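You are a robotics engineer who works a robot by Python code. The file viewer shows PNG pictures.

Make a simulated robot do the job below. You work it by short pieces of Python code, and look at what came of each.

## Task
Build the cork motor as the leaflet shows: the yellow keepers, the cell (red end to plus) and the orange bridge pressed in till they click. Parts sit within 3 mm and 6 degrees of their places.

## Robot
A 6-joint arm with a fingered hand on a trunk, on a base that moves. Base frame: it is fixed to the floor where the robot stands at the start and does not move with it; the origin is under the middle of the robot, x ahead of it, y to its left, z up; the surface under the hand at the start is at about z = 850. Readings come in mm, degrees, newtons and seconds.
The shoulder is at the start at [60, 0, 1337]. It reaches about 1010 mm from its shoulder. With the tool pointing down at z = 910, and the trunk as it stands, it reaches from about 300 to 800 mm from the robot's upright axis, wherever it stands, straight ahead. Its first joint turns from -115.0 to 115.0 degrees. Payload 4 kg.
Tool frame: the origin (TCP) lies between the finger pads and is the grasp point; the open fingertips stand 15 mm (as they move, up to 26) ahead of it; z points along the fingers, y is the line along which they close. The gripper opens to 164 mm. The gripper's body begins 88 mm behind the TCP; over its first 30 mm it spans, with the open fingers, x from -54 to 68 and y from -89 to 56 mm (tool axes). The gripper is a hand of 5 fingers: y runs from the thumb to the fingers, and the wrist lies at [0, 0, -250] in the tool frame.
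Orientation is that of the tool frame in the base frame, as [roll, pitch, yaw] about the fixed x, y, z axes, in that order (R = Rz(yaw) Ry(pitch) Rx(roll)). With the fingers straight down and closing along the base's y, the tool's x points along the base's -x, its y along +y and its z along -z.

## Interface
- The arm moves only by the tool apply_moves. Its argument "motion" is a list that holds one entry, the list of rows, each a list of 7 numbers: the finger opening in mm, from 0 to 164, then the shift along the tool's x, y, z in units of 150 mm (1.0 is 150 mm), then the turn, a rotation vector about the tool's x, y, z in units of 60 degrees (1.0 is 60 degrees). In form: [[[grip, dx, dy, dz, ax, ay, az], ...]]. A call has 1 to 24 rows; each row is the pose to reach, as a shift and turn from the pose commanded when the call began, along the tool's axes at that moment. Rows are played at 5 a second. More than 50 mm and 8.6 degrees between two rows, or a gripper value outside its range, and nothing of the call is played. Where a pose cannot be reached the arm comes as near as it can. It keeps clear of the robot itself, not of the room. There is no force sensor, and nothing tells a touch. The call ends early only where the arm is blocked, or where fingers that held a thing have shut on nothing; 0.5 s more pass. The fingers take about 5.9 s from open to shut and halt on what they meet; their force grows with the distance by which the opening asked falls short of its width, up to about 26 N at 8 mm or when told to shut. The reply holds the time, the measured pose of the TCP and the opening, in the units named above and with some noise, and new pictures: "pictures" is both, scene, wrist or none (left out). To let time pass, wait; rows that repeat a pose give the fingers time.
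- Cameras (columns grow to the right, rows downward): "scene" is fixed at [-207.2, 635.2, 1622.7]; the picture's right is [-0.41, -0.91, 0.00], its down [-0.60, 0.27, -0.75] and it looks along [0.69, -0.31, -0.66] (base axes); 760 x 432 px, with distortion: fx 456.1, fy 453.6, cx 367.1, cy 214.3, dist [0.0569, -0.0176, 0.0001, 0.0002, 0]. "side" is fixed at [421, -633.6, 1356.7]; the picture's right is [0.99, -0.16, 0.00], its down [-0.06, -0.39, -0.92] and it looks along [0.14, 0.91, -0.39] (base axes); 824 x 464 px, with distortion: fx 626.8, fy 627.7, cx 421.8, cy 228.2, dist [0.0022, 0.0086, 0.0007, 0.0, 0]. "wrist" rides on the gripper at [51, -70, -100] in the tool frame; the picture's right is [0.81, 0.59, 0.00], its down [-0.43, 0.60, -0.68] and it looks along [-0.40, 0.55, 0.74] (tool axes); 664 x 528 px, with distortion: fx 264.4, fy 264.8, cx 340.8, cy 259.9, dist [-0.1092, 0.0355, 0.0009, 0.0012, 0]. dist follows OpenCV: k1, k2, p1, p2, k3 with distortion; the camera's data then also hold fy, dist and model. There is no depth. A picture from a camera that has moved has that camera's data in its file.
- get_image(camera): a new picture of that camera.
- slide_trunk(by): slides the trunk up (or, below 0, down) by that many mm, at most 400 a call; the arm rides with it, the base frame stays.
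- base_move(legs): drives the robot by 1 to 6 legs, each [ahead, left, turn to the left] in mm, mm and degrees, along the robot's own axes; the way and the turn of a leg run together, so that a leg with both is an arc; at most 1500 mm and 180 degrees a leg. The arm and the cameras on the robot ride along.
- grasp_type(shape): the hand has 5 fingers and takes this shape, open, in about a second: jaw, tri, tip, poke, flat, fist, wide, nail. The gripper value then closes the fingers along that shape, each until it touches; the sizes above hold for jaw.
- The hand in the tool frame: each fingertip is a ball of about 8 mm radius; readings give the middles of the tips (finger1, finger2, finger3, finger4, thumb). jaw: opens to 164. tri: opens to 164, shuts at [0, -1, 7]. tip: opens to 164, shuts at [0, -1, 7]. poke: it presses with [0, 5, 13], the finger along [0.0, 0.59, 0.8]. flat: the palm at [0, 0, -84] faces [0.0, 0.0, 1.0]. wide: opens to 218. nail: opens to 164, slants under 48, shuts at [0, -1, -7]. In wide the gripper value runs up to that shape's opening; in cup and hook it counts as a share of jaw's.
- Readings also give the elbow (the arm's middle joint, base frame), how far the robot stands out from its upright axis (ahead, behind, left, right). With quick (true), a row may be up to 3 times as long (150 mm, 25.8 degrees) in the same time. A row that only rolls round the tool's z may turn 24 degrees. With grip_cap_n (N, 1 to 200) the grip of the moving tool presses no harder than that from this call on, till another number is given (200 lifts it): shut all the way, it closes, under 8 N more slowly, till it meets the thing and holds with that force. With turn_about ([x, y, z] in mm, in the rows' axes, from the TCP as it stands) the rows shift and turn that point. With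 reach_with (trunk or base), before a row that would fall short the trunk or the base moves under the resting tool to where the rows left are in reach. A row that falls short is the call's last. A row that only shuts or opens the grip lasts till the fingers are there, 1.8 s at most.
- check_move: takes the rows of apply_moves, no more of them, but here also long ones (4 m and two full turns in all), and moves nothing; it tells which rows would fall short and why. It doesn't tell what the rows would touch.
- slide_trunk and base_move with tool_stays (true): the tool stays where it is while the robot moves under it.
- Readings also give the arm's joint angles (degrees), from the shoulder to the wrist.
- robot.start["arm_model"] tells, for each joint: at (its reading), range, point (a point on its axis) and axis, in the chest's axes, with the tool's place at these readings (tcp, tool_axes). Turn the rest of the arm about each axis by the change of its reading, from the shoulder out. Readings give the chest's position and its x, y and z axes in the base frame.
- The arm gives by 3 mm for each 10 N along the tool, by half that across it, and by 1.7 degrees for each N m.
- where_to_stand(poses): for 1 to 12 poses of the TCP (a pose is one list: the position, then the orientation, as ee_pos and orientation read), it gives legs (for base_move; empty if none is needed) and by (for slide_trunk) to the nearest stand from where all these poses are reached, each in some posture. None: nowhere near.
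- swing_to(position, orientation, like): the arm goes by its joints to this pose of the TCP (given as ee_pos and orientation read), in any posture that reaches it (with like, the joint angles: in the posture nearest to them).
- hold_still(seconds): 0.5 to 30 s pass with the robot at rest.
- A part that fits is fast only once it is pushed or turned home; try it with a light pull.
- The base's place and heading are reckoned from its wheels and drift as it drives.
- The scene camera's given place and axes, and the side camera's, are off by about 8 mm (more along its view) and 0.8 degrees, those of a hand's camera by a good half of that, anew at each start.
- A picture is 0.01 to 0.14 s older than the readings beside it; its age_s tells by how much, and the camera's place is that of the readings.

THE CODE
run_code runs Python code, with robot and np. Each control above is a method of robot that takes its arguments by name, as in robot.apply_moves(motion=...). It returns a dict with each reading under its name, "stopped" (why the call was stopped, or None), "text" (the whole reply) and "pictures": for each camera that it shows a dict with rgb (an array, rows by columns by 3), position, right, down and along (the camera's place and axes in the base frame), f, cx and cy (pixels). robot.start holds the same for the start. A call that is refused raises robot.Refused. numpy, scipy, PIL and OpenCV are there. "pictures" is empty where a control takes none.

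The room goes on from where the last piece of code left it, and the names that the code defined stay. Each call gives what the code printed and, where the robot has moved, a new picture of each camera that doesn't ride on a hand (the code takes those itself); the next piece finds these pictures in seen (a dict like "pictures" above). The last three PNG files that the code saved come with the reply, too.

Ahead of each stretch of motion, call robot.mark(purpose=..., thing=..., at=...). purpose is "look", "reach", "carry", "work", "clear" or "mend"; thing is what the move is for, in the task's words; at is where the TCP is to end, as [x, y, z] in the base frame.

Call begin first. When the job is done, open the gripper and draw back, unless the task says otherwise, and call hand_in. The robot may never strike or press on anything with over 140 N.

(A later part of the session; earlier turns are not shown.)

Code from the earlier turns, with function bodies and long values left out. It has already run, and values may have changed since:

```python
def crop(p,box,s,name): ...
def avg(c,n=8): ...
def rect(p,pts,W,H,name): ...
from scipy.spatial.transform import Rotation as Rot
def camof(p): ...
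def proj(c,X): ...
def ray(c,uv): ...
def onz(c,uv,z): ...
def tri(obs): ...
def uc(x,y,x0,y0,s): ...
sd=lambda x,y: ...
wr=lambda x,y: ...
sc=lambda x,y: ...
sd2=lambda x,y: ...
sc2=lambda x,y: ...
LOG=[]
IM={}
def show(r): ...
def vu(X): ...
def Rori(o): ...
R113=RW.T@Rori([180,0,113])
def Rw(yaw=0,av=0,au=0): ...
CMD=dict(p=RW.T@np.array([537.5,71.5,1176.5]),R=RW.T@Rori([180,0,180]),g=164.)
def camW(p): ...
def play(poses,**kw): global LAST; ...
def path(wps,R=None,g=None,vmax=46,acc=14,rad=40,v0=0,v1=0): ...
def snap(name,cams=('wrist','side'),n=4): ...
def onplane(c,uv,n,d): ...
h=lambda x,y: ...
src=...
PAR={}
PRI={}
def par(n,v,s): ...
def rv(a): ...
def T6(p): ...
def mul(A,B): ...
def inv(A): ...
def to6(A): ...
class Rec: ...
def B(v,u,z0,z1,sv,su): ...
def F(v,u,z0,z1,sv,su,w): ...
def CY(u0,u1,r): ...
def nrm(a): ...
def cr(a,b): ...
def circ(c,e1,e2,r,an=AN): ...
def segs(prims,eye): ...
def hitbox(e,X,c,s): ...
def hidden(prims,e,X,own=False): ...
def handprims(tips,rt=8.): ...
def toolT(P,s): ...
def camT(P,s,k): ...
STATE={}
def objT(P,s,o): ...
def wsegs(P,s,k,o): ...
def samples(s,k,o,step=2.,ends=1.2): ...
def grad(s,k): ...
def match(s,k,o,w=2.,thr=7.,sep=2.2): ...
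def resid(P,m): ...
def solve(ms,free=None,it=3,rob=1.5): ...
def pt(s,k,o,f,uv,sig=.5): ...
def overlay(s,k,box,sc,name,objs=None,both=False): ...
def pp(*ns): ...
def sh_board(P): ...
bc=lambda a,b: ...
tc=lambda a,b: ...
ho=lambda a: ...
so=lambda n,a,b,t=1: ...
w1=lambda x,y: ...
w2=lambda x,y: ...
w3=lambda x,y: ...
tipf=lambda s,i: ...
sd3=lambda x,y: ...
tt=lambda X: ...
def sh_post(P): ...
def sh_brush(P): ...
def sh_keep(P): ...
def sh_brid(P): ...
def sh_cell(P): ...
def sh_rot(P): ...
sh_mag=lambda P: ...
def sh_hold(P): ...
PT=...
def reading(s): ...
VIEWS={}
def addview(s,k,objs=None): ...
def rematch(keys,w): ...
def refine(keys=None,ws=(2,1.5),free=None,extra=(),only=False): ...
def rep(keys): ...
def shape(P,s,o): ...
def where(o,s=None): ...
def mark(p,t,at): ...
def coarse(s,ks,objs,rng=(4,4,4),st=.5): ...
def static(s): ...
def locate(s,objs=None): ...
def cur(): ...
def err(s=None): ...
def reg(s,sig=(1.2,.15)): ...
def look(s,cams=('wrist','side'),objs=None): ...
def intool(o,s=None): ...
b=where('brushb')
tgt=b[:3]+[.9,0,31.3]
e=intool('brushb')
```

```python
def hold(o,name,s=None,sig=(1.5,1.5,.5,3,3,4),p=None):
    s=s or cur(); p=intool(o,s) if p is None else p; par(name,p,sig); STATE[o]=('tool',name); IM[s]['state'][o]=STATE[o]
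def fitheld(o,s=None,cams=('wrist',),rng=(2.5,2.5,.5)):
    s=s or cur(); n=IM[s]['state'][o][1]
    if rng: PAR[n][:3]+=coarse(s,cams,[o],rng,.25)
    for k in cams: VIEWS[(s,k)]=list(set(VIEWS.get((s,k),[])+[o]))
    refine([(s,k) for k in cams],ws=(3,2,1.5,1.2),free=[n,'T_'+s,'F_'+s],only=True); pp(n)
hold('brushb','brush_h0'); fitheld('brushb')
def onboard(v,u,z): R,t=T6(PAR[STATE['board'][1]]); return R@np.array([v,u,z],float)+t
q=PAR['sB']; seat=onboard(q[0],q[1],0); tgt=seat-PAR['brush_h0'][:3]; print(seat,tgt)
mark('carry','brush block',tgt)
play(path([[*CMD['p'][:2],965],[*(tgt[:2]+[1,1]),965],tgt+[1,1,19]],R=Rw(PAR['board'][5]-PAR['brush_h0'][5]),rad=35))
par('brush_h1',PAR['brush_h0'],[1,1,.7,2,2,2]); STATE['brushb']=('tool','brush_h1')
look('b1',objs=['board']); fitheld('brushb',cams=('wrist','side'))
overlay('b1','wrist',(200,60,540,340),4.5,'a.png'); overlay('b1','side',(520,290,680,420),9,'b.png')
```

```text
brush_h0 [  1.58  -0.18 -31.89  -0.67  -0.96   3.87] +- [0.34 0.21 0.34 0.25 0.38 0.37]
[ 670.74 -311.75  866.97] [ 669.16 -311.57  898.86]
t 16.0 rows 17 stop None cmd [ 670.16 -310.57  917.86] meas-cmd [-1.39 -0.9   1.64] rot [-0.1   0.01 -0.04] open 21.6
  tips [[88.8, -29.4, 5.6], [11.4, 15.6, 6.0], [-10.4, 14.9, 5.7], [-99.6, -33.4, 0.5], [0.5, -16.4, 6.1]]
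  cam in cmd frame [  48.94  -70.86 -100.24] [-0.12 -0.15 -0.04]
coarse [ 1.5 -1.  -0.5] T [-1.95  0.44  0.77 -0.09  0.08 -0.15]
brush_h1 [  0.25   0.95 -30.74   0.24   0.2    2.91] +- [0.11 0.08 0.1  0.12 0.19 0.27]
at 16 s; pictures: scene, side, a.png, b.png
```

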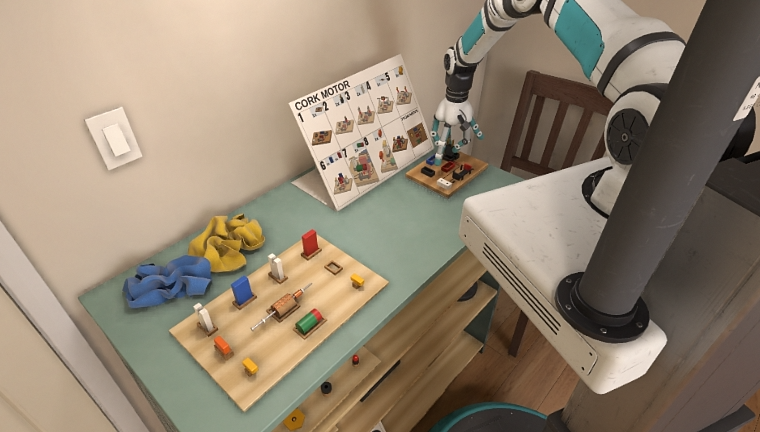

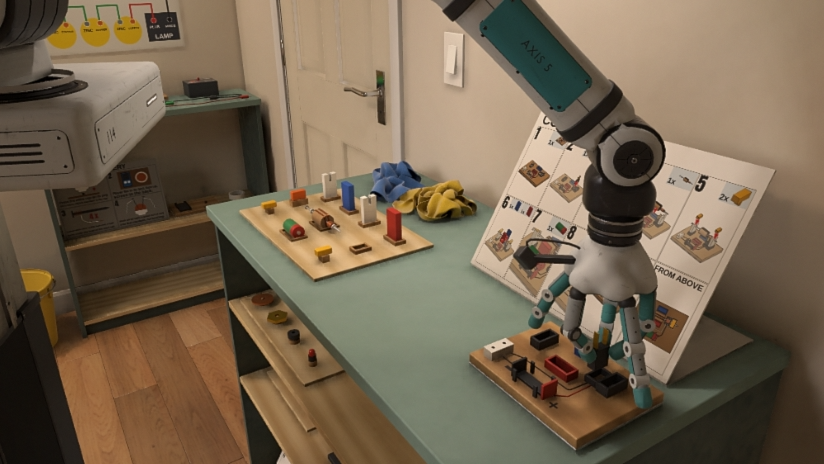

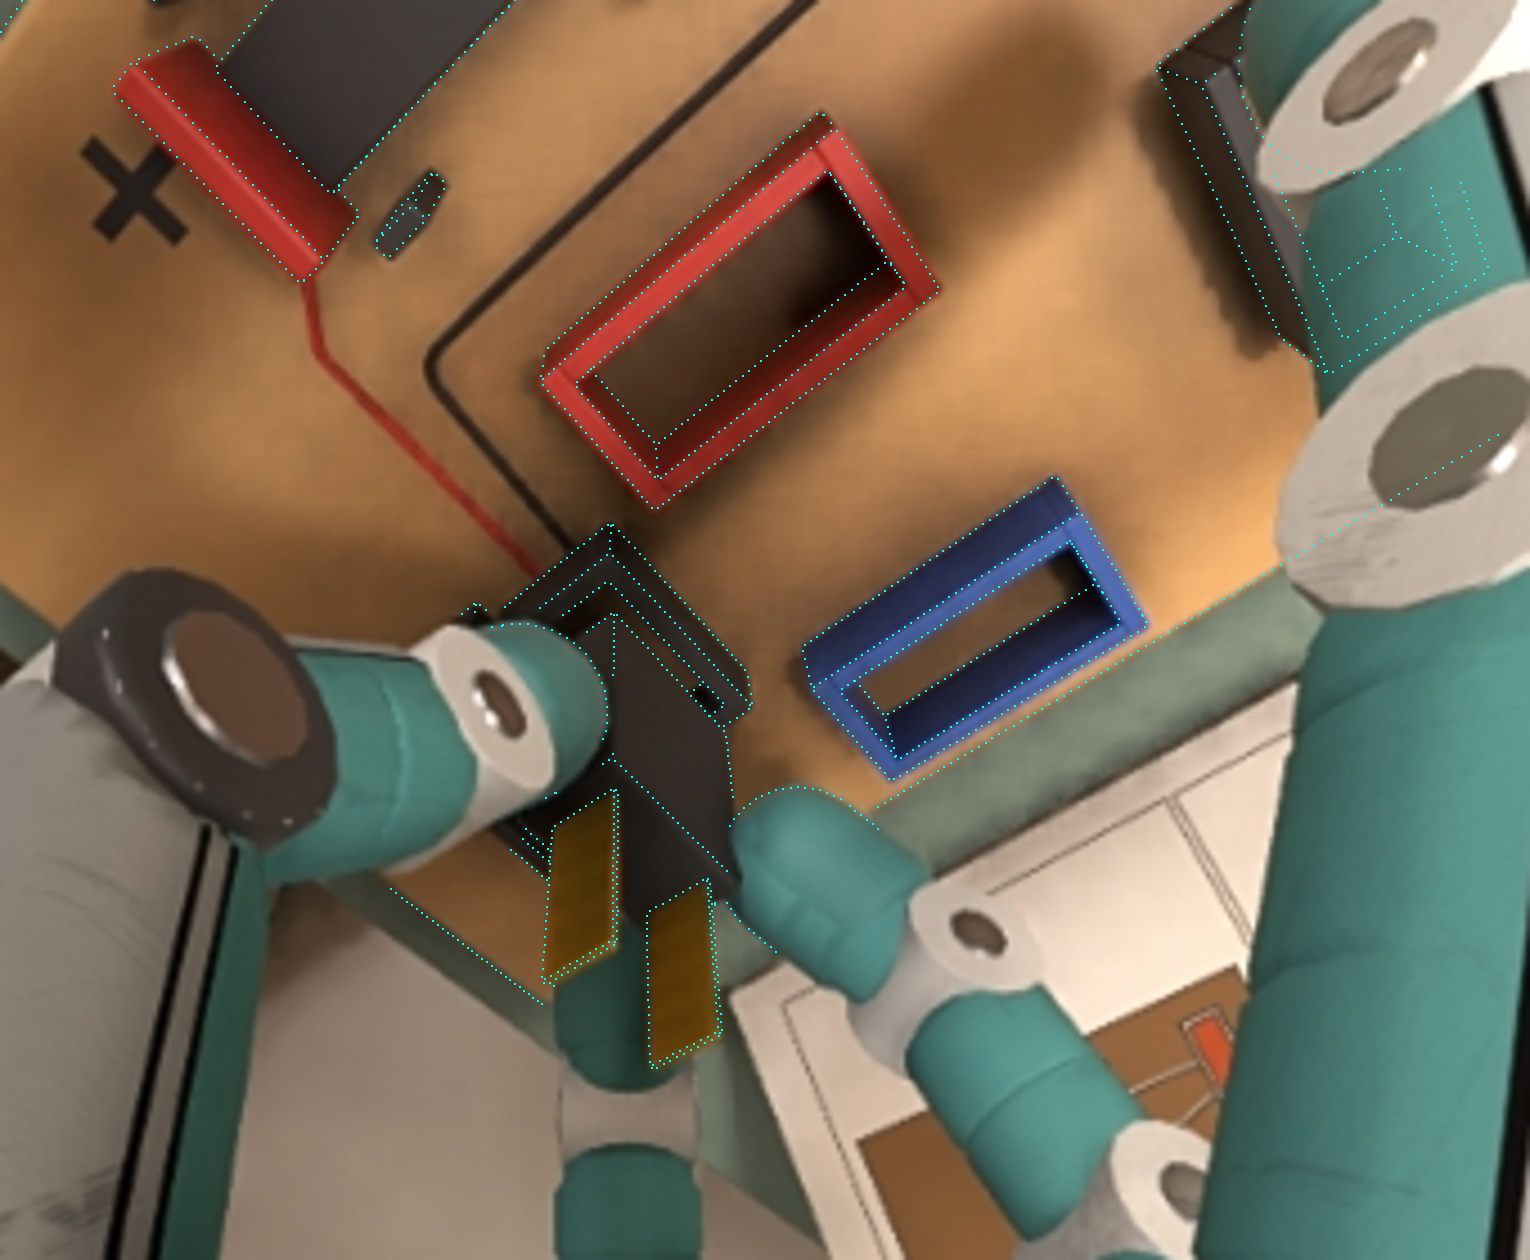

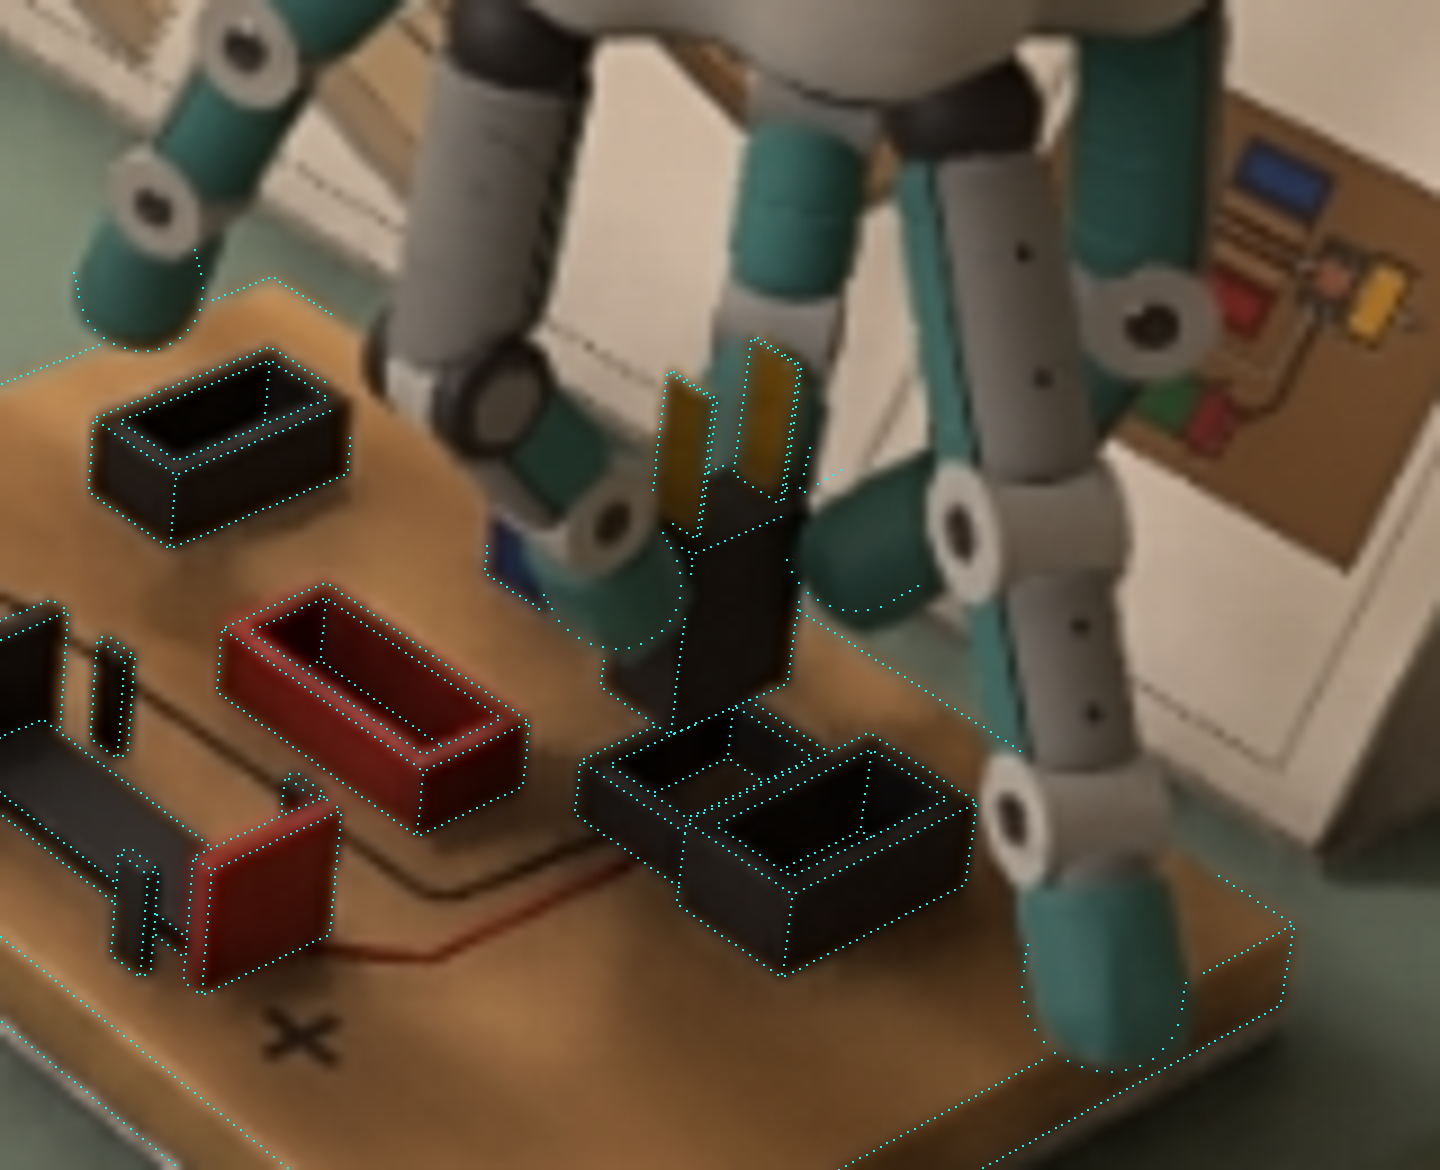

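```python
src=src.replace("if i in(0,3): pip,dip=(83,-55),(105,-30)","if i in(0,3): pip=(np.interp(R,[31,90,120],[59,74,83]),np.interp(R,[31,90,120],[-42,-48,-55])); dip=(np.interp(R,[31,90,120],[48,86,106]),np.interp(R,[31,90,120],[-11,-17,-31]))")
open('fit.py','w').write(src); exec(src[src.index('def handprims'):src.index('def toolT')])
addview('b1','side',['brushb','hand'])
refine(ws=(1.5,1.2),extra=PT)
def rel(o,s=None,to='board'): s=s or cur(); return to6(mul(inv(objT(PAR,s,to)),objT(PAR,s,o)))
pp('mount','side','board','bsz','sRed','sBlue','sL','sR','sB','wall','cradle','clips','bed','brush','brush_h0','brush_h1','Kwrist'); print(rel('brushb'),err())
for s in IM: print(s,err(s))
```

```text
mount [-1.74  2.43  3.64 -0.38  0.36 -0.12] +- [0.17 0.19 0.2  0.06 0.05 0.06]
side [ 0.46  0.61  0.6   0.12  0.51 -0.19] +- [0.94 1.15 0.78 0.04 0.05 0.06]
board [ 644.87 -274.09  867.41    0.03    0.02    0.69] +- [0.42 0.39 0.39 0.04 0.04 0.06]
bsz [148.25 198.4   13.79] +- [0.2  0.22 0.12]
sRed [-1.27  0.07 20.65 40.69 11.14] +- [0.08 0.08 0.07 0.08 0.09]
sBlue [52.65 -0.01 20.6  40.58 11.25] +- [0.1  0.09 0.09 0.09 0.11]
sL [25.75 59.9  36.58 18.09 13.28] +- [0.12 0.11 0.18 0.14 0.16]
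sR [ 25.5  -59.92  36.29  18.45  13.73] +- [0.13 0.12 0.21 0.15 0.11]
sB [ 25.67 -38.77  30.62  20.19   9.17] +- [0.1  0.27 0.11 0.5  0.13]
wall [2.88] +- [0.03]
cradle [-48.28   0.02  27.45   3.43  23.42  20.27] +- [0.09 0.08 0.04 0.06 0.08 0.17]
clips [15.32 18.97  1.97  5.88 16.93] +- [0.04 0.04 0.08 0.06 0.09]
bed [16.14  3.24] +- [0.08 0.16]
brush [22.77 12.85 29.62  7.99  0.29  8.49 51.47] +- [0.08 0.06 0.12 0.03 0.07 0.05 0.13]
brush_h0 [  1.64  -0.02 -32.07  -0.23  -1.26   3.56] +- [0.37 0.24 0.35 0.25 0.4  0.38]
brush_h1 [  0.3    0.99 -30.81   0.34  -0.14   2.87] +- [0.18 0.14 0.21 0.15 0.2  0.26]
Kwrist [ 0.05  0.   -0.44] +- [0.07 0.17 0.2 ]
[ 23.46 -35.94  20.9    0.23  -0.1   -1.16] [-1.7  -0.11  1.23 -0.09  0.08 -0.09]
start [ 0.86 -0.14 -0.15  0.02  0.13  0.04]
s1 [-0.04 -0.65 -0.12  0.02  0.18  0.05]
a1 [ 1.18 -1.39  1.89 -0.03  0.03  0.2 ]
a2 [-0.97 -2.67 -0.44  0.04  0.09 -0.01]
a3 [-0.88 -0.19  0.09 -0.    0.23  0.11]
a4 [-2.4  -1.1   0.37  0.01  0.25  0.13]
a5 [-2.25 -1.04  0.34  0.03  0.23  0.12]
b1 [-1.7  -0.11  1.23 -0.09  0.08 -0.09]
at 16 s; pictures: none, as the robot has not moved
```

```python
def steer(o,goal,g=None,rot=True,gain=1.,add=(0,0,0),n=None,**kw):
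    # goal: 6-vector pose of the part on the board
    s=cur(); To=objT(PAR,s,o); Tg=mul(objT(PAR,s,'board'),T6(np.array(goal,float))); Rt,tt_=toolT(PAR,s)
    dR=Tg[0]@To[0].T if rot is True else (np.eye(3) if rot is False else rv(to6((Tg[0]@To[0].T,np.zeros(3)))[3:]*np.array(rot)))
    d=(Tg[1]+dR@(tt_-To[1]))-tt_; d[:2]*=gain
    p=CMD['p']+d+np.array(add); R=dR@CMD['R']
    if n: 
        a=Rot.from_matrix(dR).as_rotvec(); rows=[(CMD['p']+(p-CMD['p'])*f,Rot.from_rotvec(a*f).as_matrix()@CMD['R'],CMD['g'] if g is None else g) for f in np.arange(1,n+1)/n]
    else: rows=path([p],R=R,g=g,acc=6)
    print('step',d); return play(rows,**kw)
def lookheld(s,o,objs=None,new=False,sig=(.5,.5,.5,1,1,1)):
    if new: n=o+'_'+s; par(n,PAR[STATE[o][1]],sig); STATE[o]=('tool',n)
    objs=objs or [q for q,(f,n) in STATE.items() if q=='board' or f=='board']
    look(s,objs=objs); fitheld(o,cams=('wrist','side'),rng=(2,2,1) if new else None) if new else (addview(s,'side',[o]),VIEWS[(s,'wrist')].append(o),refine([(s,'wrist'),(s,'side')],ws=(1.5,1.2),free=['T_'+s,'F_'+s],only=True))
    print('ON BOARD',rel(o),'err',err()); rep([(s,'wrist'),(s,'side')])
steer('brushb',[25.7,-38.7,11.5,0,0,0],rot=(0,0,1))
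lookheld('b2','brushb')
```

```text
step [ 2.29 -2.74 -9.4 ]
t 17.0 rows 3 stop None cmd [ 672.44 -313.3   908.47] meas-cmd [-2.76  0.69  0.73] rot [ 0.01  0.2  -0.  ] open 21.6
  tips [[88.8, -29.4, 5.6], [11.4, 15.6, 6.0], [-10.4, 14.9, 5.7], [-99.6, -33.4, 0.5], [0.5, -16.4, 6.1]]
  cam in cmd frame [  50.31  -70.5  -100.73] [ 0.15 -0.1  -0.03]
coarse [ 1.5 -2.   0. ] T [-2.47  1.01  0.63 -0.    0.22 -0.05]
ON BOARD [ 24.87 -37.52  10.9    0.32   0.03   0.04] err [-2.48  1.01  0.63  0.    0.21 -0.05]
('b2', 'wrist', 'board') 883 0.12; ('b2', 'wrist', 'hand') 45 0.23; ('b2', 'wrist', 'brushb') 162 0.24; ('b2', 'side', 'brushb') 56 0.24;
at 17 s; pictures: scene, side
```

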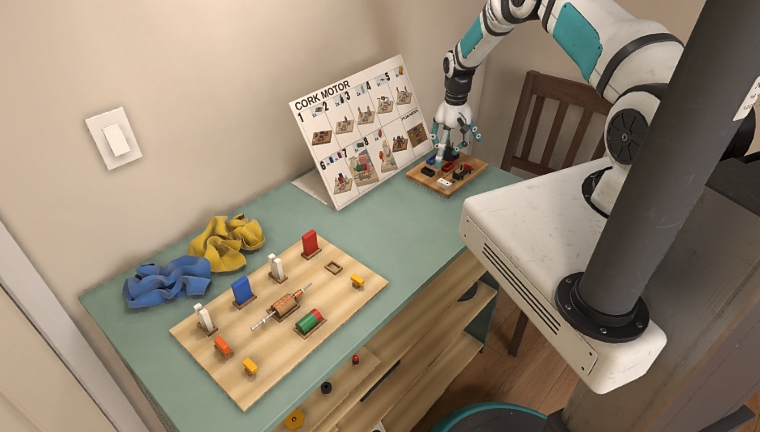

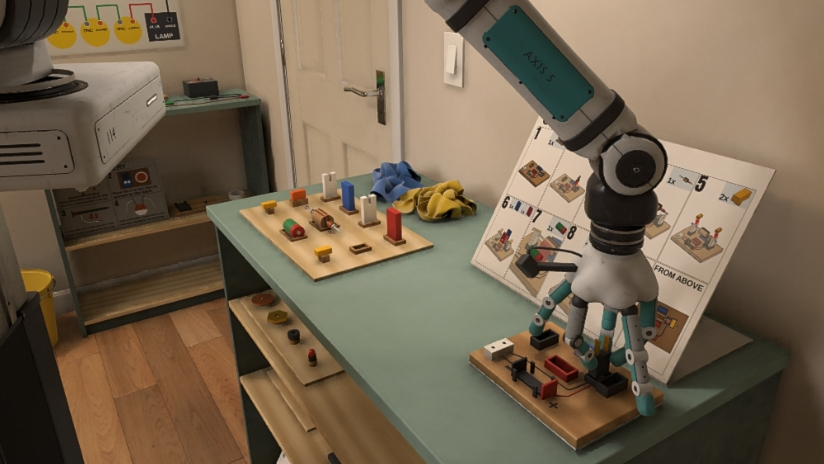

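```python
steer('brushb',[25.7,-38.7,6.5,0,0,0],rot=False,gain=.75,n=2)
lookheld('b3','brushb',new=True)
overlay('b3','side',(560,320,650,410),9,'b.png',both=True)
```

```text
step [ 0.63 -0.87 -4.4 ]
t 17.9 rows 2 stop None cmd [ 673.08 -314.18  904.07] meas-cmd [-1.72 -0.13  0.63] rot [ 0.   0.1 -0. ] open 21.6
  tips [[88.8, -29.4, 5.6], [11.4, 15.6, 6.0], [-10.4, 14.9, 5.7], [-99.6, -33.4, 0.5], [0.5, -16.4, 6.1]]
  cam in cmd frame [  50.83  -71.4  -101.03] [ 0.15  0.06 -0.08]
coarse [ 1.5 -2.  -1. ] T [-2.28  0.88  0.96  0.02  0.14 -0.05]
brushb_b3 [  0.39   0.76 -31.     0.2    0.09   2.42] +- [0.12 0.1  0.09 0.15 0.18 0.24]
ON BOARD [ 25.81 -38.77   6.62   0.21   0.19  -0.41] err [-2.28  0.87  0.94  0.03  0.13 -0.05]
('b3', 'wrist', 'hand') 48 0.26; ('b3', 'wrist', 'board') 862 0.15; ('b3', 'wrist', 'brushb') 158 0.40; ('b3', 'side', 'brushb') 51 0.20;
at 18 s; pictures: scene, side, b.png
```

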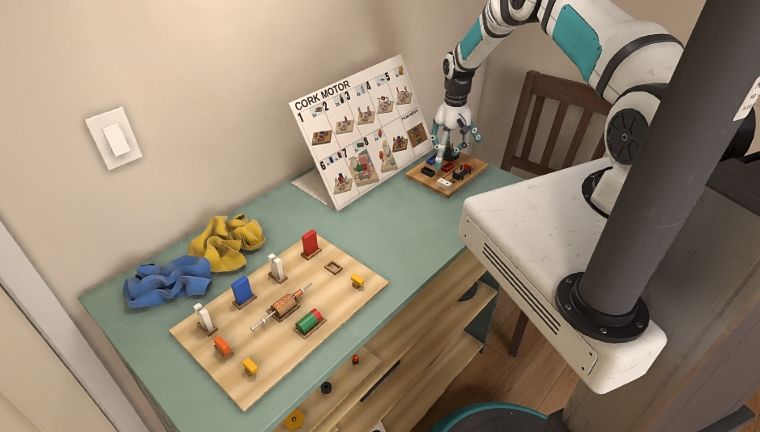

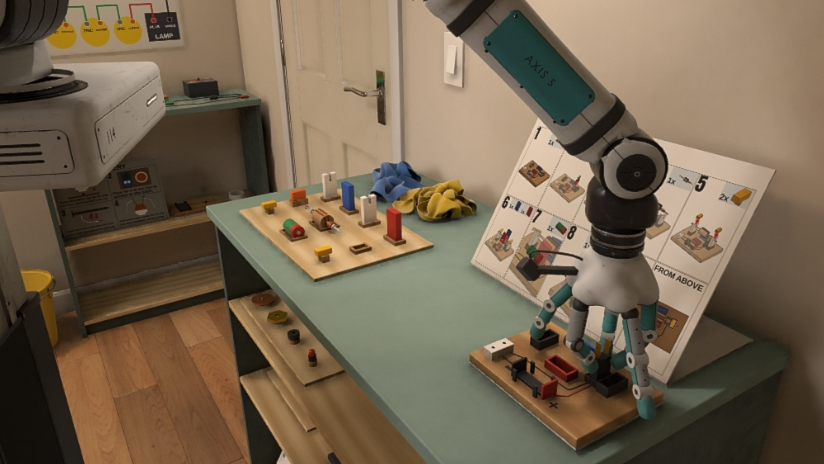

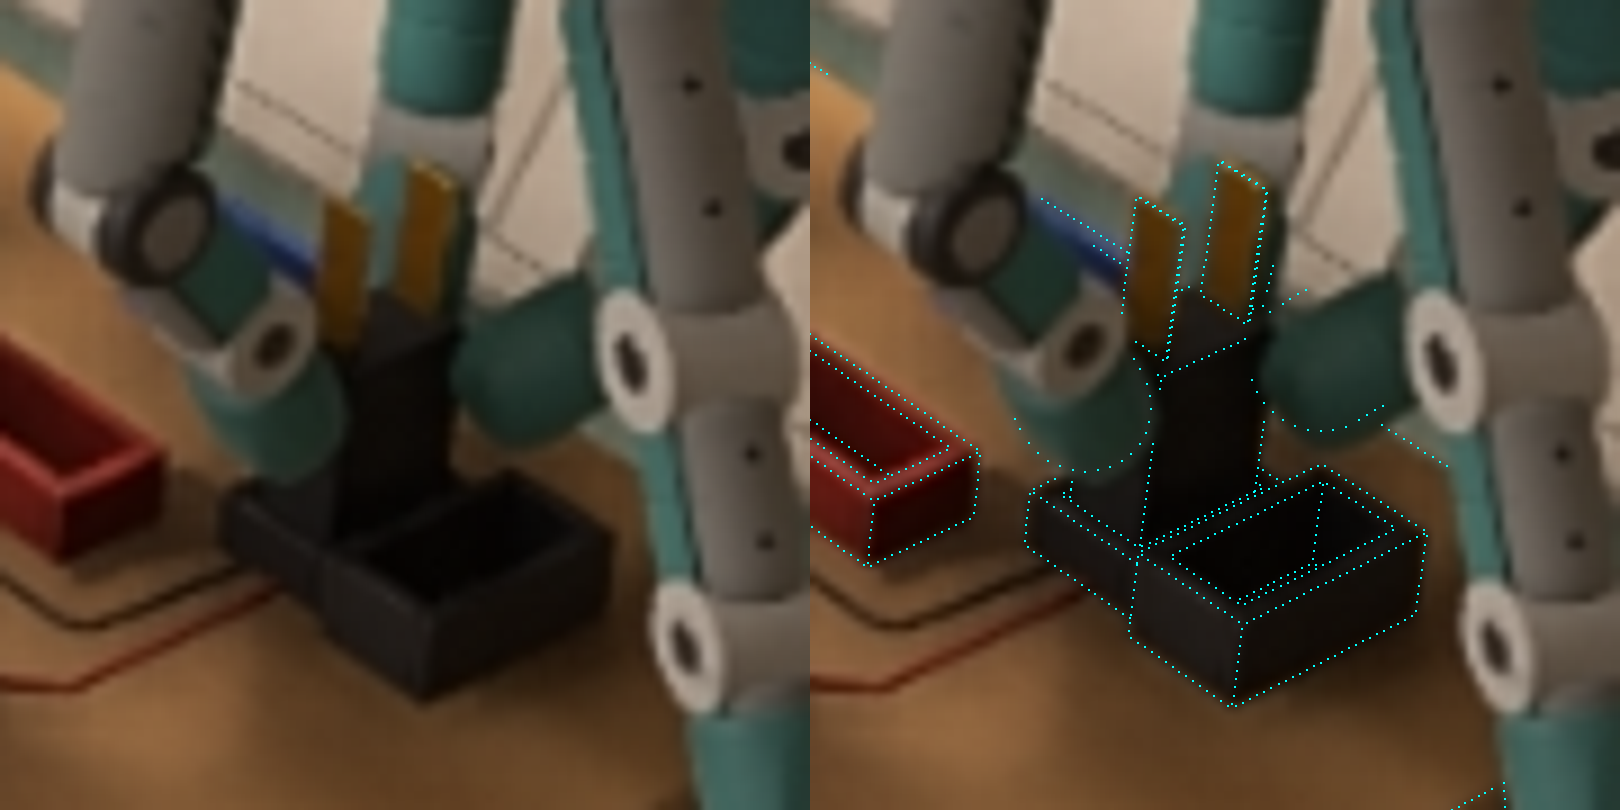

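```python
steer('brushb',[25.7,-38.7,-.5,0,0,0],rot=False,gain=0,n=3)
lookheld('b4','brushb',new=True)
```

```text
step [-0.    0.   -7.12]
t 18.6 rows 3 stop None cmd [ 673.08 -314.18  896.95] meas-cmd [-1.51  0.87  1.35] rot [ 0.   0.1 -0. ] open 21.6
  tips [[88.8, -29.4, 5.6], [11.4, 15.6, 6.0], [-10.4, 14.9, 5.7], [-99.6, -33.4, 0.5], [0.5, -16.4, 6.1]]
  cam in cmd frame [  50.52  -70.87 -101.35] [ 0.11 -0.07 -0.07]
coarse [ 2. -2. -1.] T [-2.67  0.98  1.02  0.03  0.14 -0.03]
brushb_b4 [  0.21   1.17 -30.85   0.49   0.07   1.94] +- [0.16 0.12 0.1  0.17 0.22 0.22]
ON BOARD [ 25.26 -38.23  -0.26   0.49   0.18  -0.87] err [-2.67  0.98  1.02  0.02  0.14 -0.03]
('b4', 'wrist', 'hand') 46 0.23; ('b4', 'wrist', 'board') 880 0.14; ('b4', 'wrist', 'brushb') 138 0.24; ('b4', 'side', 'brushb') 42 0.24;
at 19 s; pictures: scene, side
```

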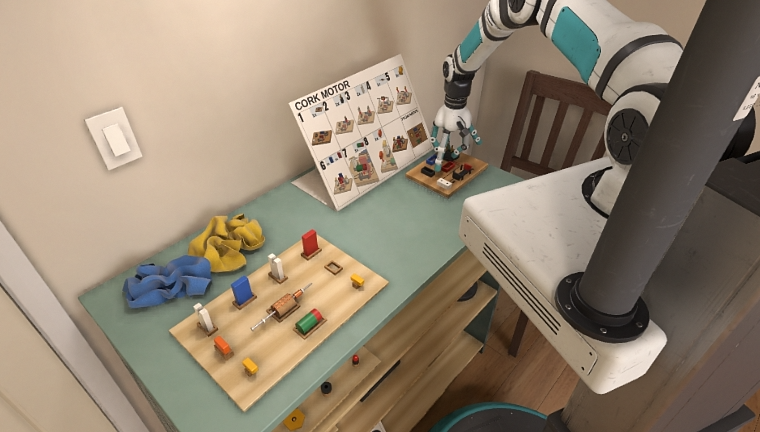

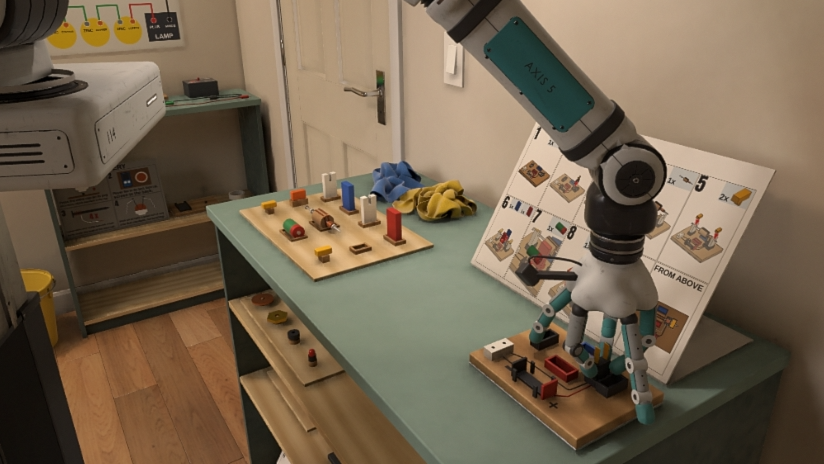

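```python
def placed(o,sig=(.7,.7,.1,.3,.3,2),z=None):
    p=rel(o); 
    if z is not None: p[2]=z; p[3:5]=0
    n=o+'_P'+cur(); par(n,p,sig); STATE[o]=('board',n)
placed('brushb',z=0)
mark('clear','brush block',[*CMD['p'][:2],950])
b=where('postR'); tgt=b[:3]+[.7,0,60.5]; EM=np.array([-1.5,-1,.4]); print(b)
rows=path([[*CMD['p'][:2],972],[*(tgt-EM)[:2],972],tgt-EM+[0,0,6]],R=Rw(b[5]),g=46,rad=25)
play([(CMD['p'],CMD['R'],38)])
mark('reach','white post',tgt)
play(rows)
look('c1',('wrist','side','scene'),objs=['tray','hold','postR','rotor','red','blue','kR','cellb'])
addview('c1','side',['board','brushb','hand']); refine([('c1','wrist'),('c1','side')],ws=(2.5,1.8,1.2),extra=PT)
pp('post','rot',STATE['brushb'][1]); print(intool('postR'),err())
overlay('c1','wrist',(200,0,560,340),4,'a.png'); overlay('c1','side',(560,320,650,410),9,'b.png',both=True)
```

```text
[675.98 317.56 856.99  -0.01  -0.07   1.94]
t 20.3 rows 1 stop None cmd [ 673.08 -314.18  896.95] meas-cmd [-1.59  0.69  1.25] rot [ 0.   0.1 -0. ] open 39.5
  tips [[112.0, -36.7, -10.3], [15.7, 22.7, 6.0], [-17.4, 22.8, 6.4], [-112.1, -36.4, -9.7], [0.3, -26.7, 5.4]]
t 25.2 rows 19 stop None cmd [678.18 318.56 923.09] meas-cmd [-2.3  -1.33 -2.19] rot [0.   0.   0.06] open 46.6
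  tips [[112.2, -37.0, -11.1], [18.2, 25.1, 6.3], [-18.3, 25.4, 6.9], [-113.2, -36.9, -11.8], [-0.4, -31.1, 6.2]]
  cam in cmd frame [ 48.67 -70.56 -97.41] [ 0.09 -0.03 -0.11]
coarse [0.  1.  2.5] T [-1.03 -1.96 -1.96  0.01  0.08  0.17]
post [29.81 11.68 61.83  4.96 15.34  1.89] +- [0.12 0.06 0.13 0.09 0.2  0.06]
rot [ 14.91  42.11   1.21   5.87 -31.   -50.49   4.91  51.56   2.78 -82.74  81.01] +- [0.03 0.12 0.03 0.02 0.06 0.08 0.02 0.31 0.62 0.12 2.  ]
brushb_Pb4 [ 24.95 -38.67  -0.01  -0.08  -0.24  -0.92] +- [0.27 0.24 0.1  0.26 0.25 0.57]
[ -0.97   0.95 -64.05  -0.04  -0.18  -0.4 ] [-1.22 -1.69 -2.13  0.01  0.11  0.16]
at 25 s; pictures: scene, side, a.png, b.png
```

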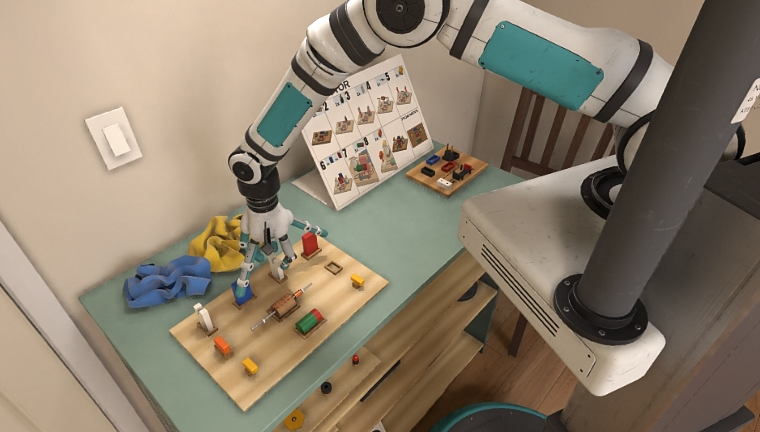

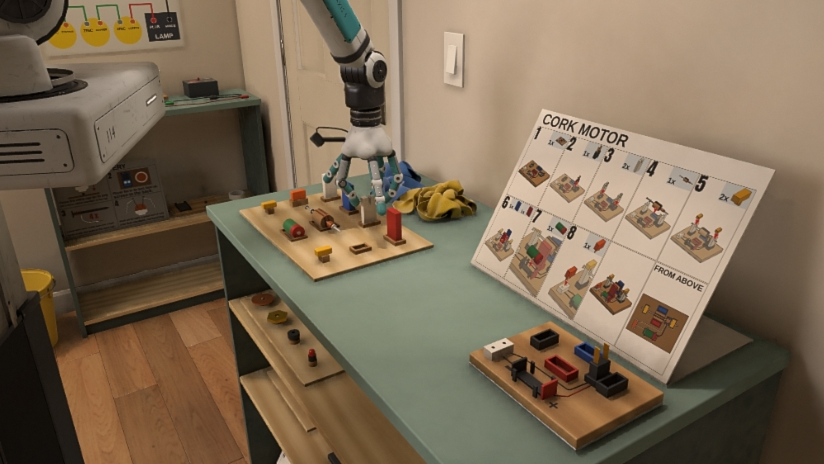

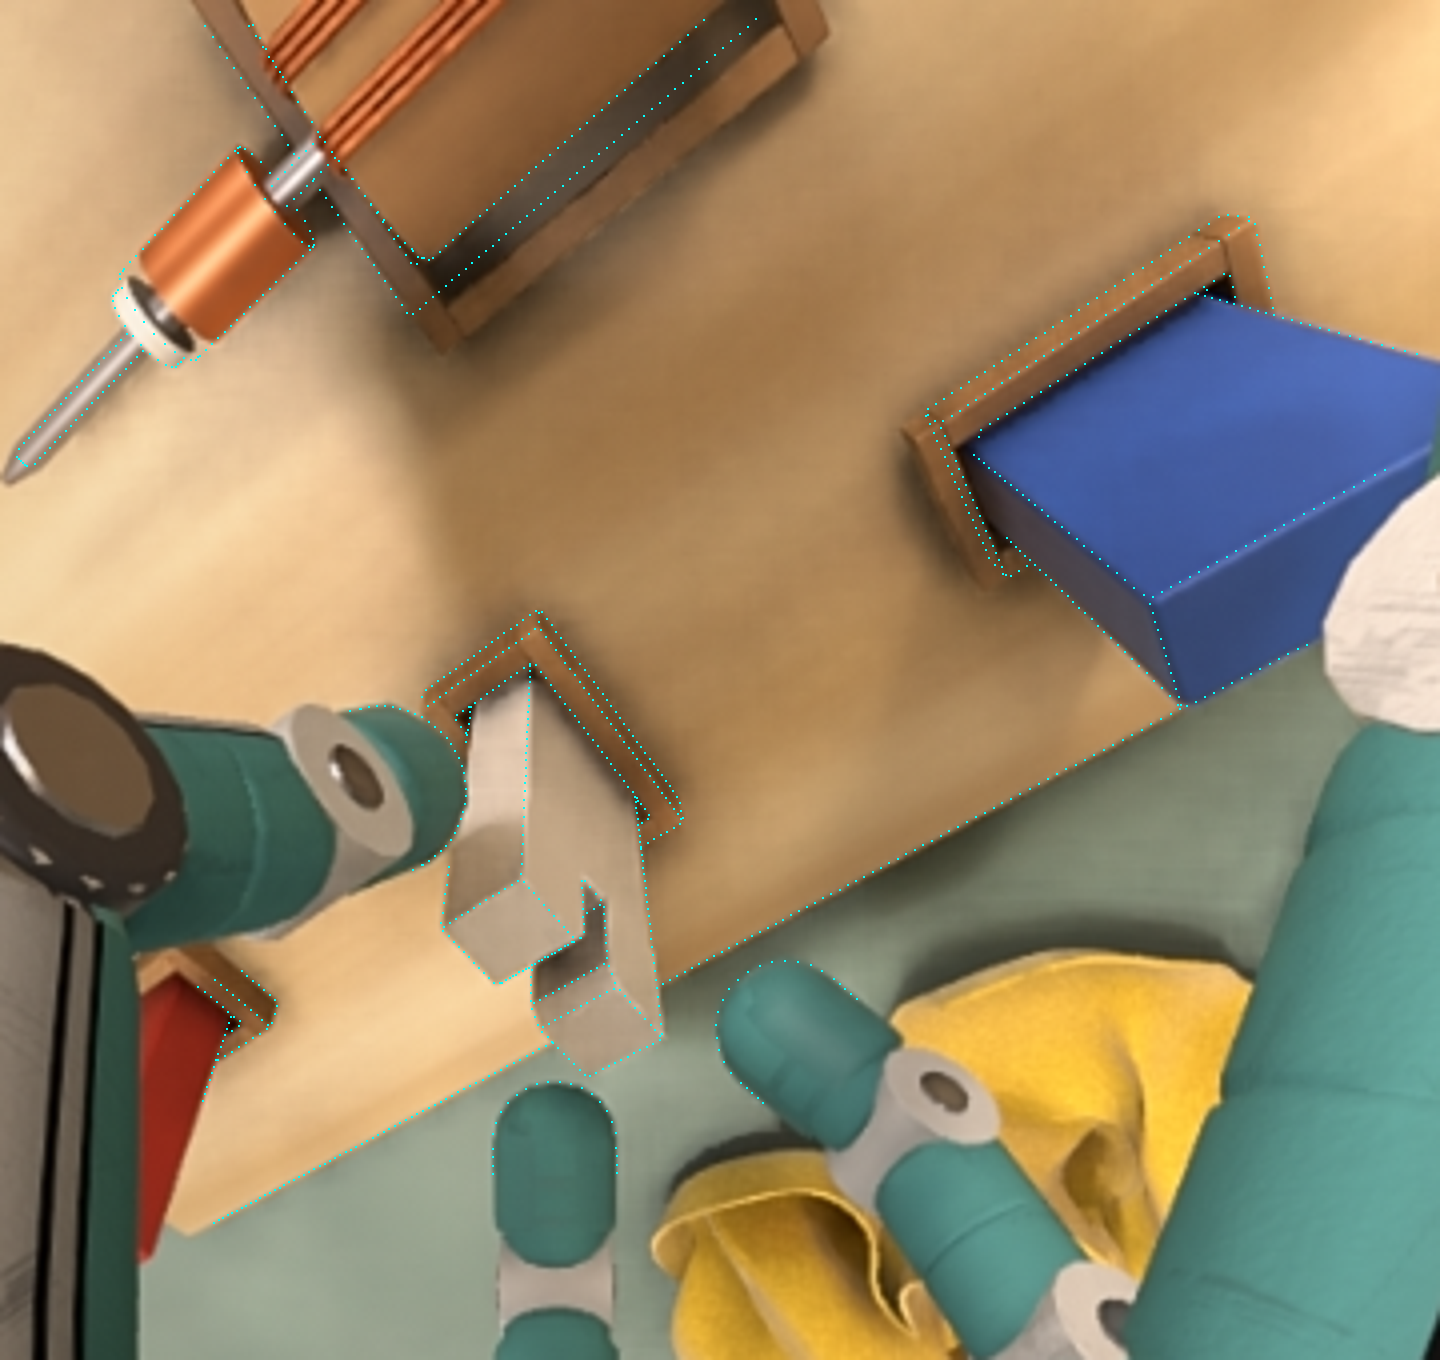

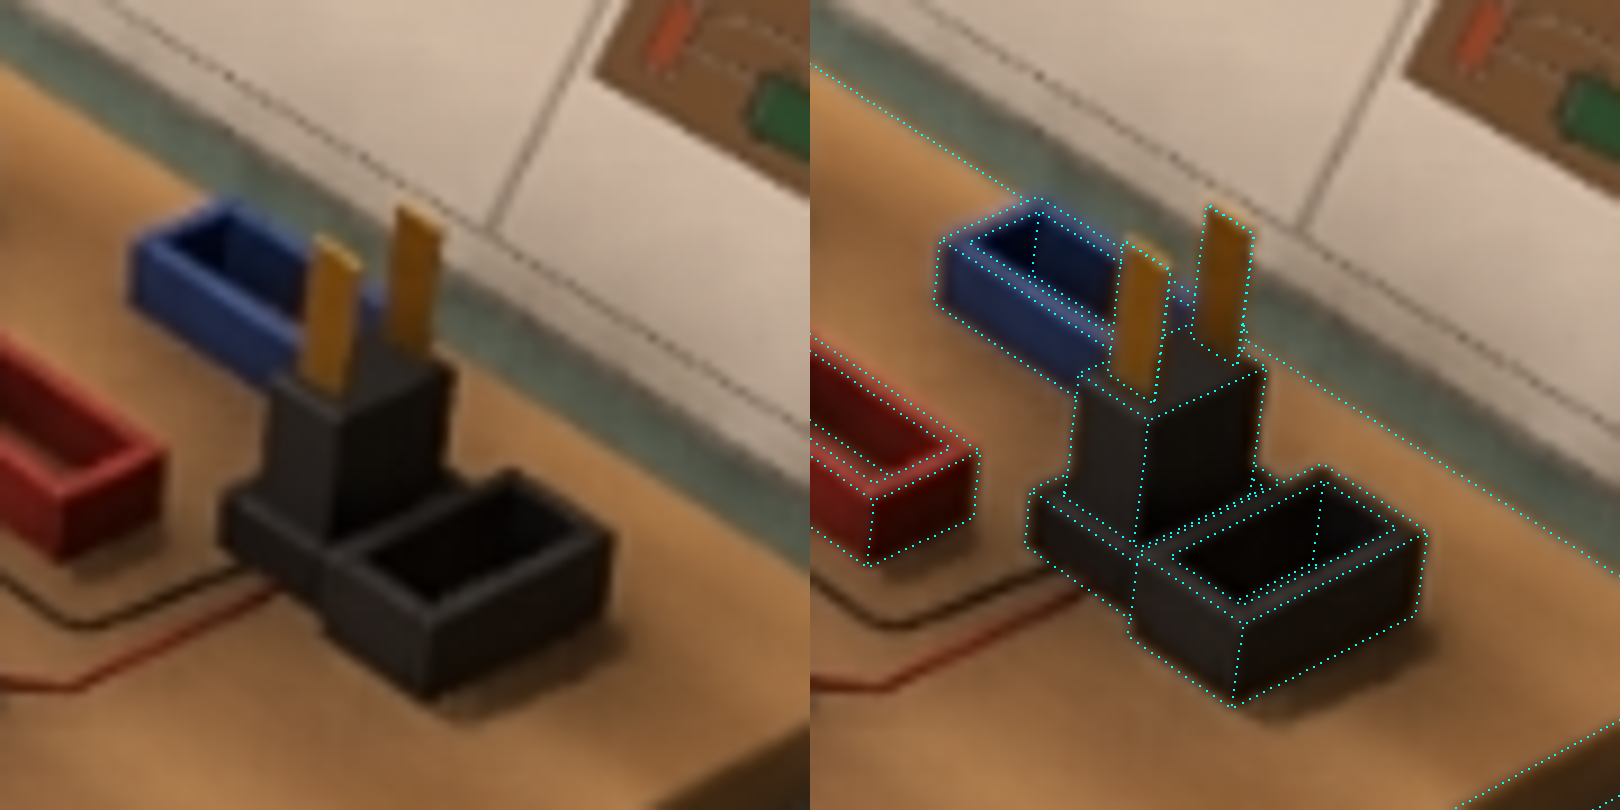

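```python
def settle(o,want,g=None,n=2):
    e=intool(o); d=(toolT(PAR,cur())[0]@R113.T)@(e[:3]-np.array(want)); p0=CMD['p'].copy()
    return [(p0+d*f,CMD['R'],CMD['g'] if g is None else g) for f in np.arange(1,n+1)/n]
rows=settle('postR',[-.7,0,-60.5],g=38)
play(rows+[(rows[-1][0],rows[-1][1],0)],grip_cap_n=12)
look('c2',objs=['tray','hold','rotor','red','blue'])
hold('postR','postR_h0'); fitheld('postR')
overlay('c2','wrist',(250,140,450,340),4,'a.png',both=True)
```

```text
t 27.4 rows 3 stop None cmd [677.88 319.49 919.54] meas-cmd [-2.19 -0.66 -0.04] rot [0.   0.   0.06] open 26.1
  tips [[103.0, -34.1, -2.2], [11.7, 14.0, 5.0], [-11.8, 13.1, 4.6], [-104.1, -34.5, -2.8], [-0.2, -15.6, 4.4]]
  cam in cmd frame [  50.29  -71.3  -100.36] [ 0.09 -0.16 -0.2 ]
coarse [0.5 0.  1. ] T [-1.79 -0.61 -0.78 -0.02  0.1   0.15]
postR_h0 [ -0.36   1.66 -62.29   1.08  -0.22  -0.51] +- [0.54 0.44 0.37 0.41 0.49 0.43]
at 27 s; pictures: scene, side, a.png
```

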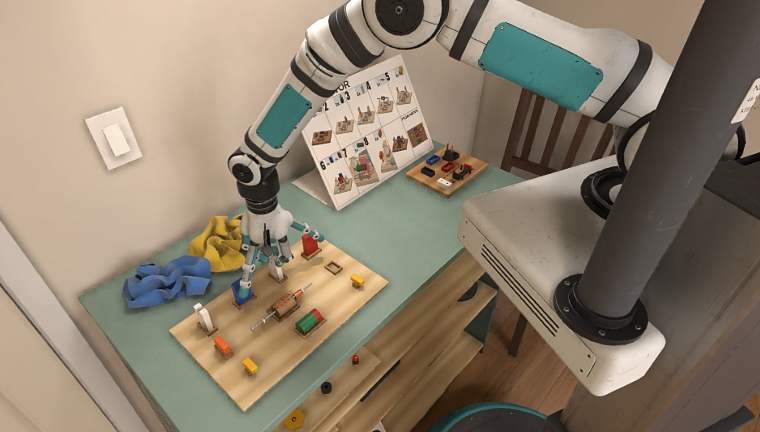

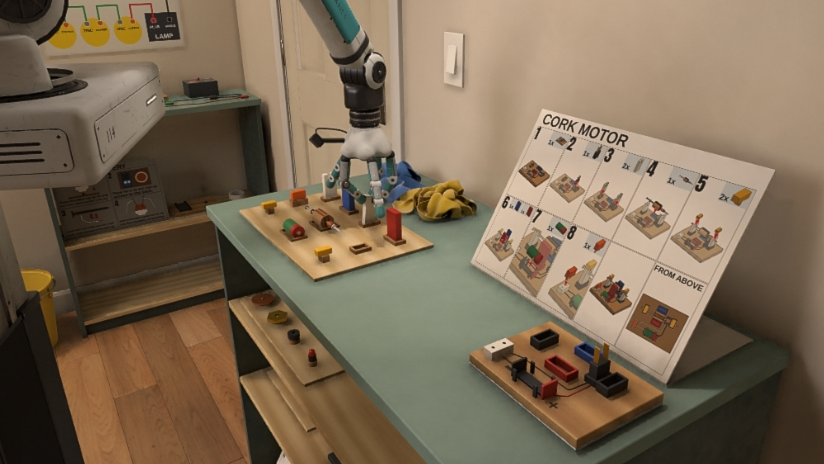

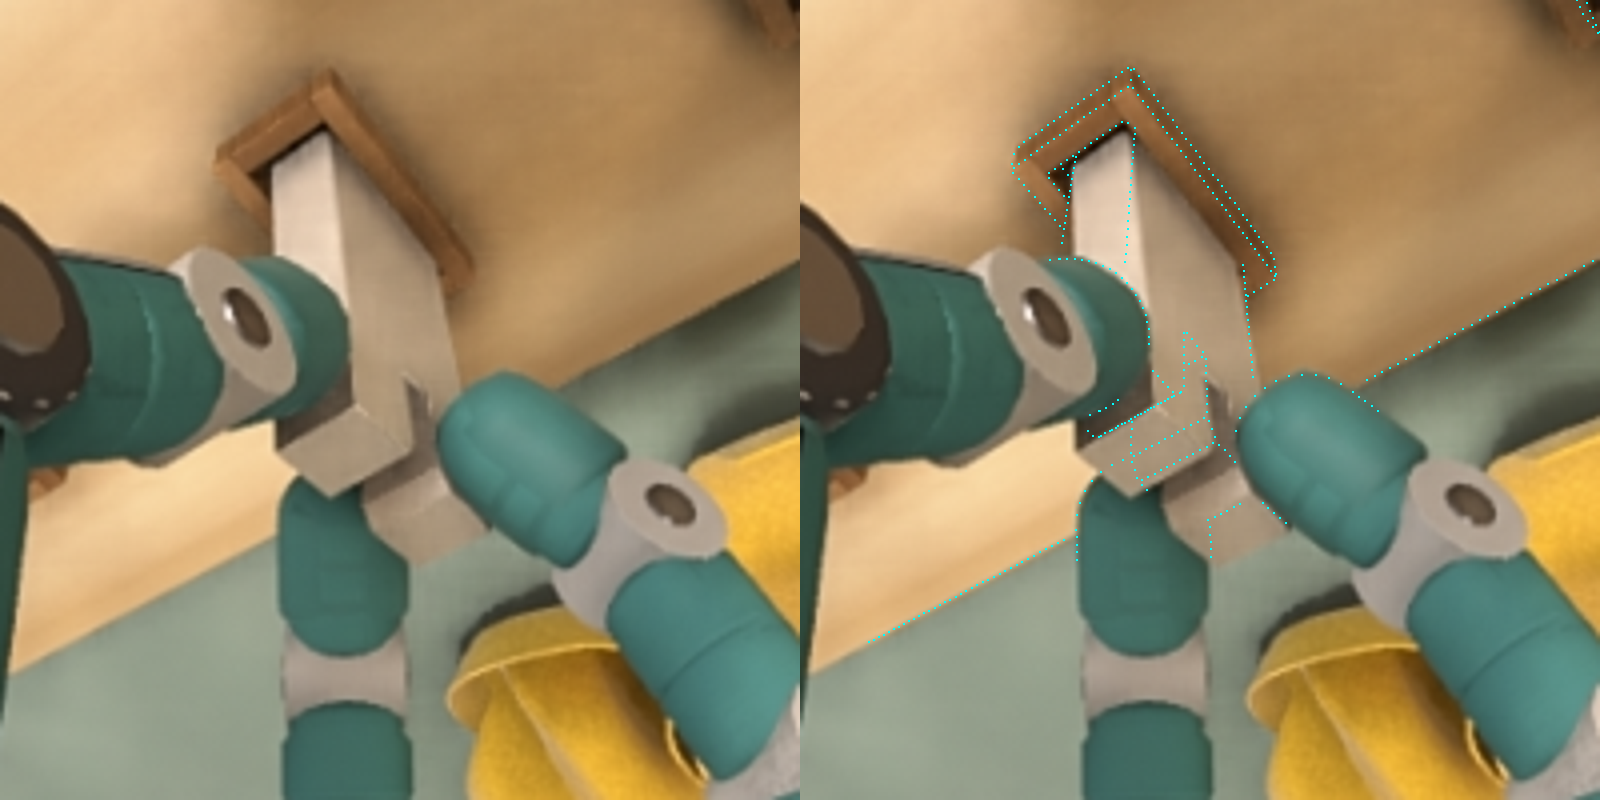

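```python
w4=lambda x,y:uc(x,y,250,140,4)
pc=lambda a,b:(lambda P:[a*P['post'][0]/2,b*P['post'][1]/2,P['post'][2]])
PRI['postR_h0'][1][:]=[2,2,2,8,8,8]
solve([pt('c2','wrist','postR',pc(-1,1),w4(354,405)),pt('c2','wrist','postR',pc(-1,-1),w4(275,450)),pt('c2','wrist','postR',pc(1,-1),w4(419,568)),pt('c2','wrist','postR',pc(1,1),w4(493,530)),pt('c2','wrist','postR',lambda P:[-P['post'][3]/2,P['post'][1]/2,P['post'][2]-P['post'][4]],w4(406,376)),pt('c2','wrist','postR',lambda P:[-P['post'][0]/2,P['post'][1]/2,2],w4(331,129),2)],free=['postR_h0'],rob=100,it=5); pp('postR_h0')
fitheld('postR',rng=None)
q=PAR['sR']; mark('carry','white post',onboard(q[0],q[1],62))
play(path([CMD['p']+[0,0,5]],acc=3))
par('postR_h1',PAR['postR_h0'],[2,2,1,3,3,3]); STATE['postR']=('tool','postR_h1')
look('c3',objs=['tray','hold','rotor','red','blue']); fitheld('postR',rng=(1,1,1))
overlay('c2','wrist',(250,140,450,340),4,'a.png',both=True);overlay('c3','wrist',(250,140,450,340),4,'b.png',both=True)
```

```text
postR_h0 [  1.06   0.15 -60.28   0.59   6.04   1.14] +- [0.96 0.8  0.82 0.76 0.58 0.55]
postR_h0 [  0.65  -0.29 -60.01   0.3    6.41  -0.26] +- [0.16 0.13 0.3  0.14 0.15 0.28]
t 28.5 rows 3 stop None cmd [677.88 319.49 924.54] meas-cmd [-1.63 -2.42 -1.04] rot [0.   0.   0.06] open 24.8
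  tips [[90.8, -29.1, 4.4], [12.5, 15.1, 4.7], [-11.3, 13.0, 4.8], [-98.3, -32.7, 0.6], [-0.2, -15.6, 4.4]]
  cam in cmd frame [ 50.55 -71.4  -99.56] [ 0.1  -0.09 -0.21]
coarse [1.  0.5 1. ] T [-2.07 -0.78 -0.84 -0.07  0.12  0.14]
postR_h1 [  1.52   0.33 -59.94   0.68   5.49  -0.3 ] +- [0.17 0.13 0.31 0.13 0.15 0.27]
at 28 s; pictures: scene, side, a.png, b.png
```

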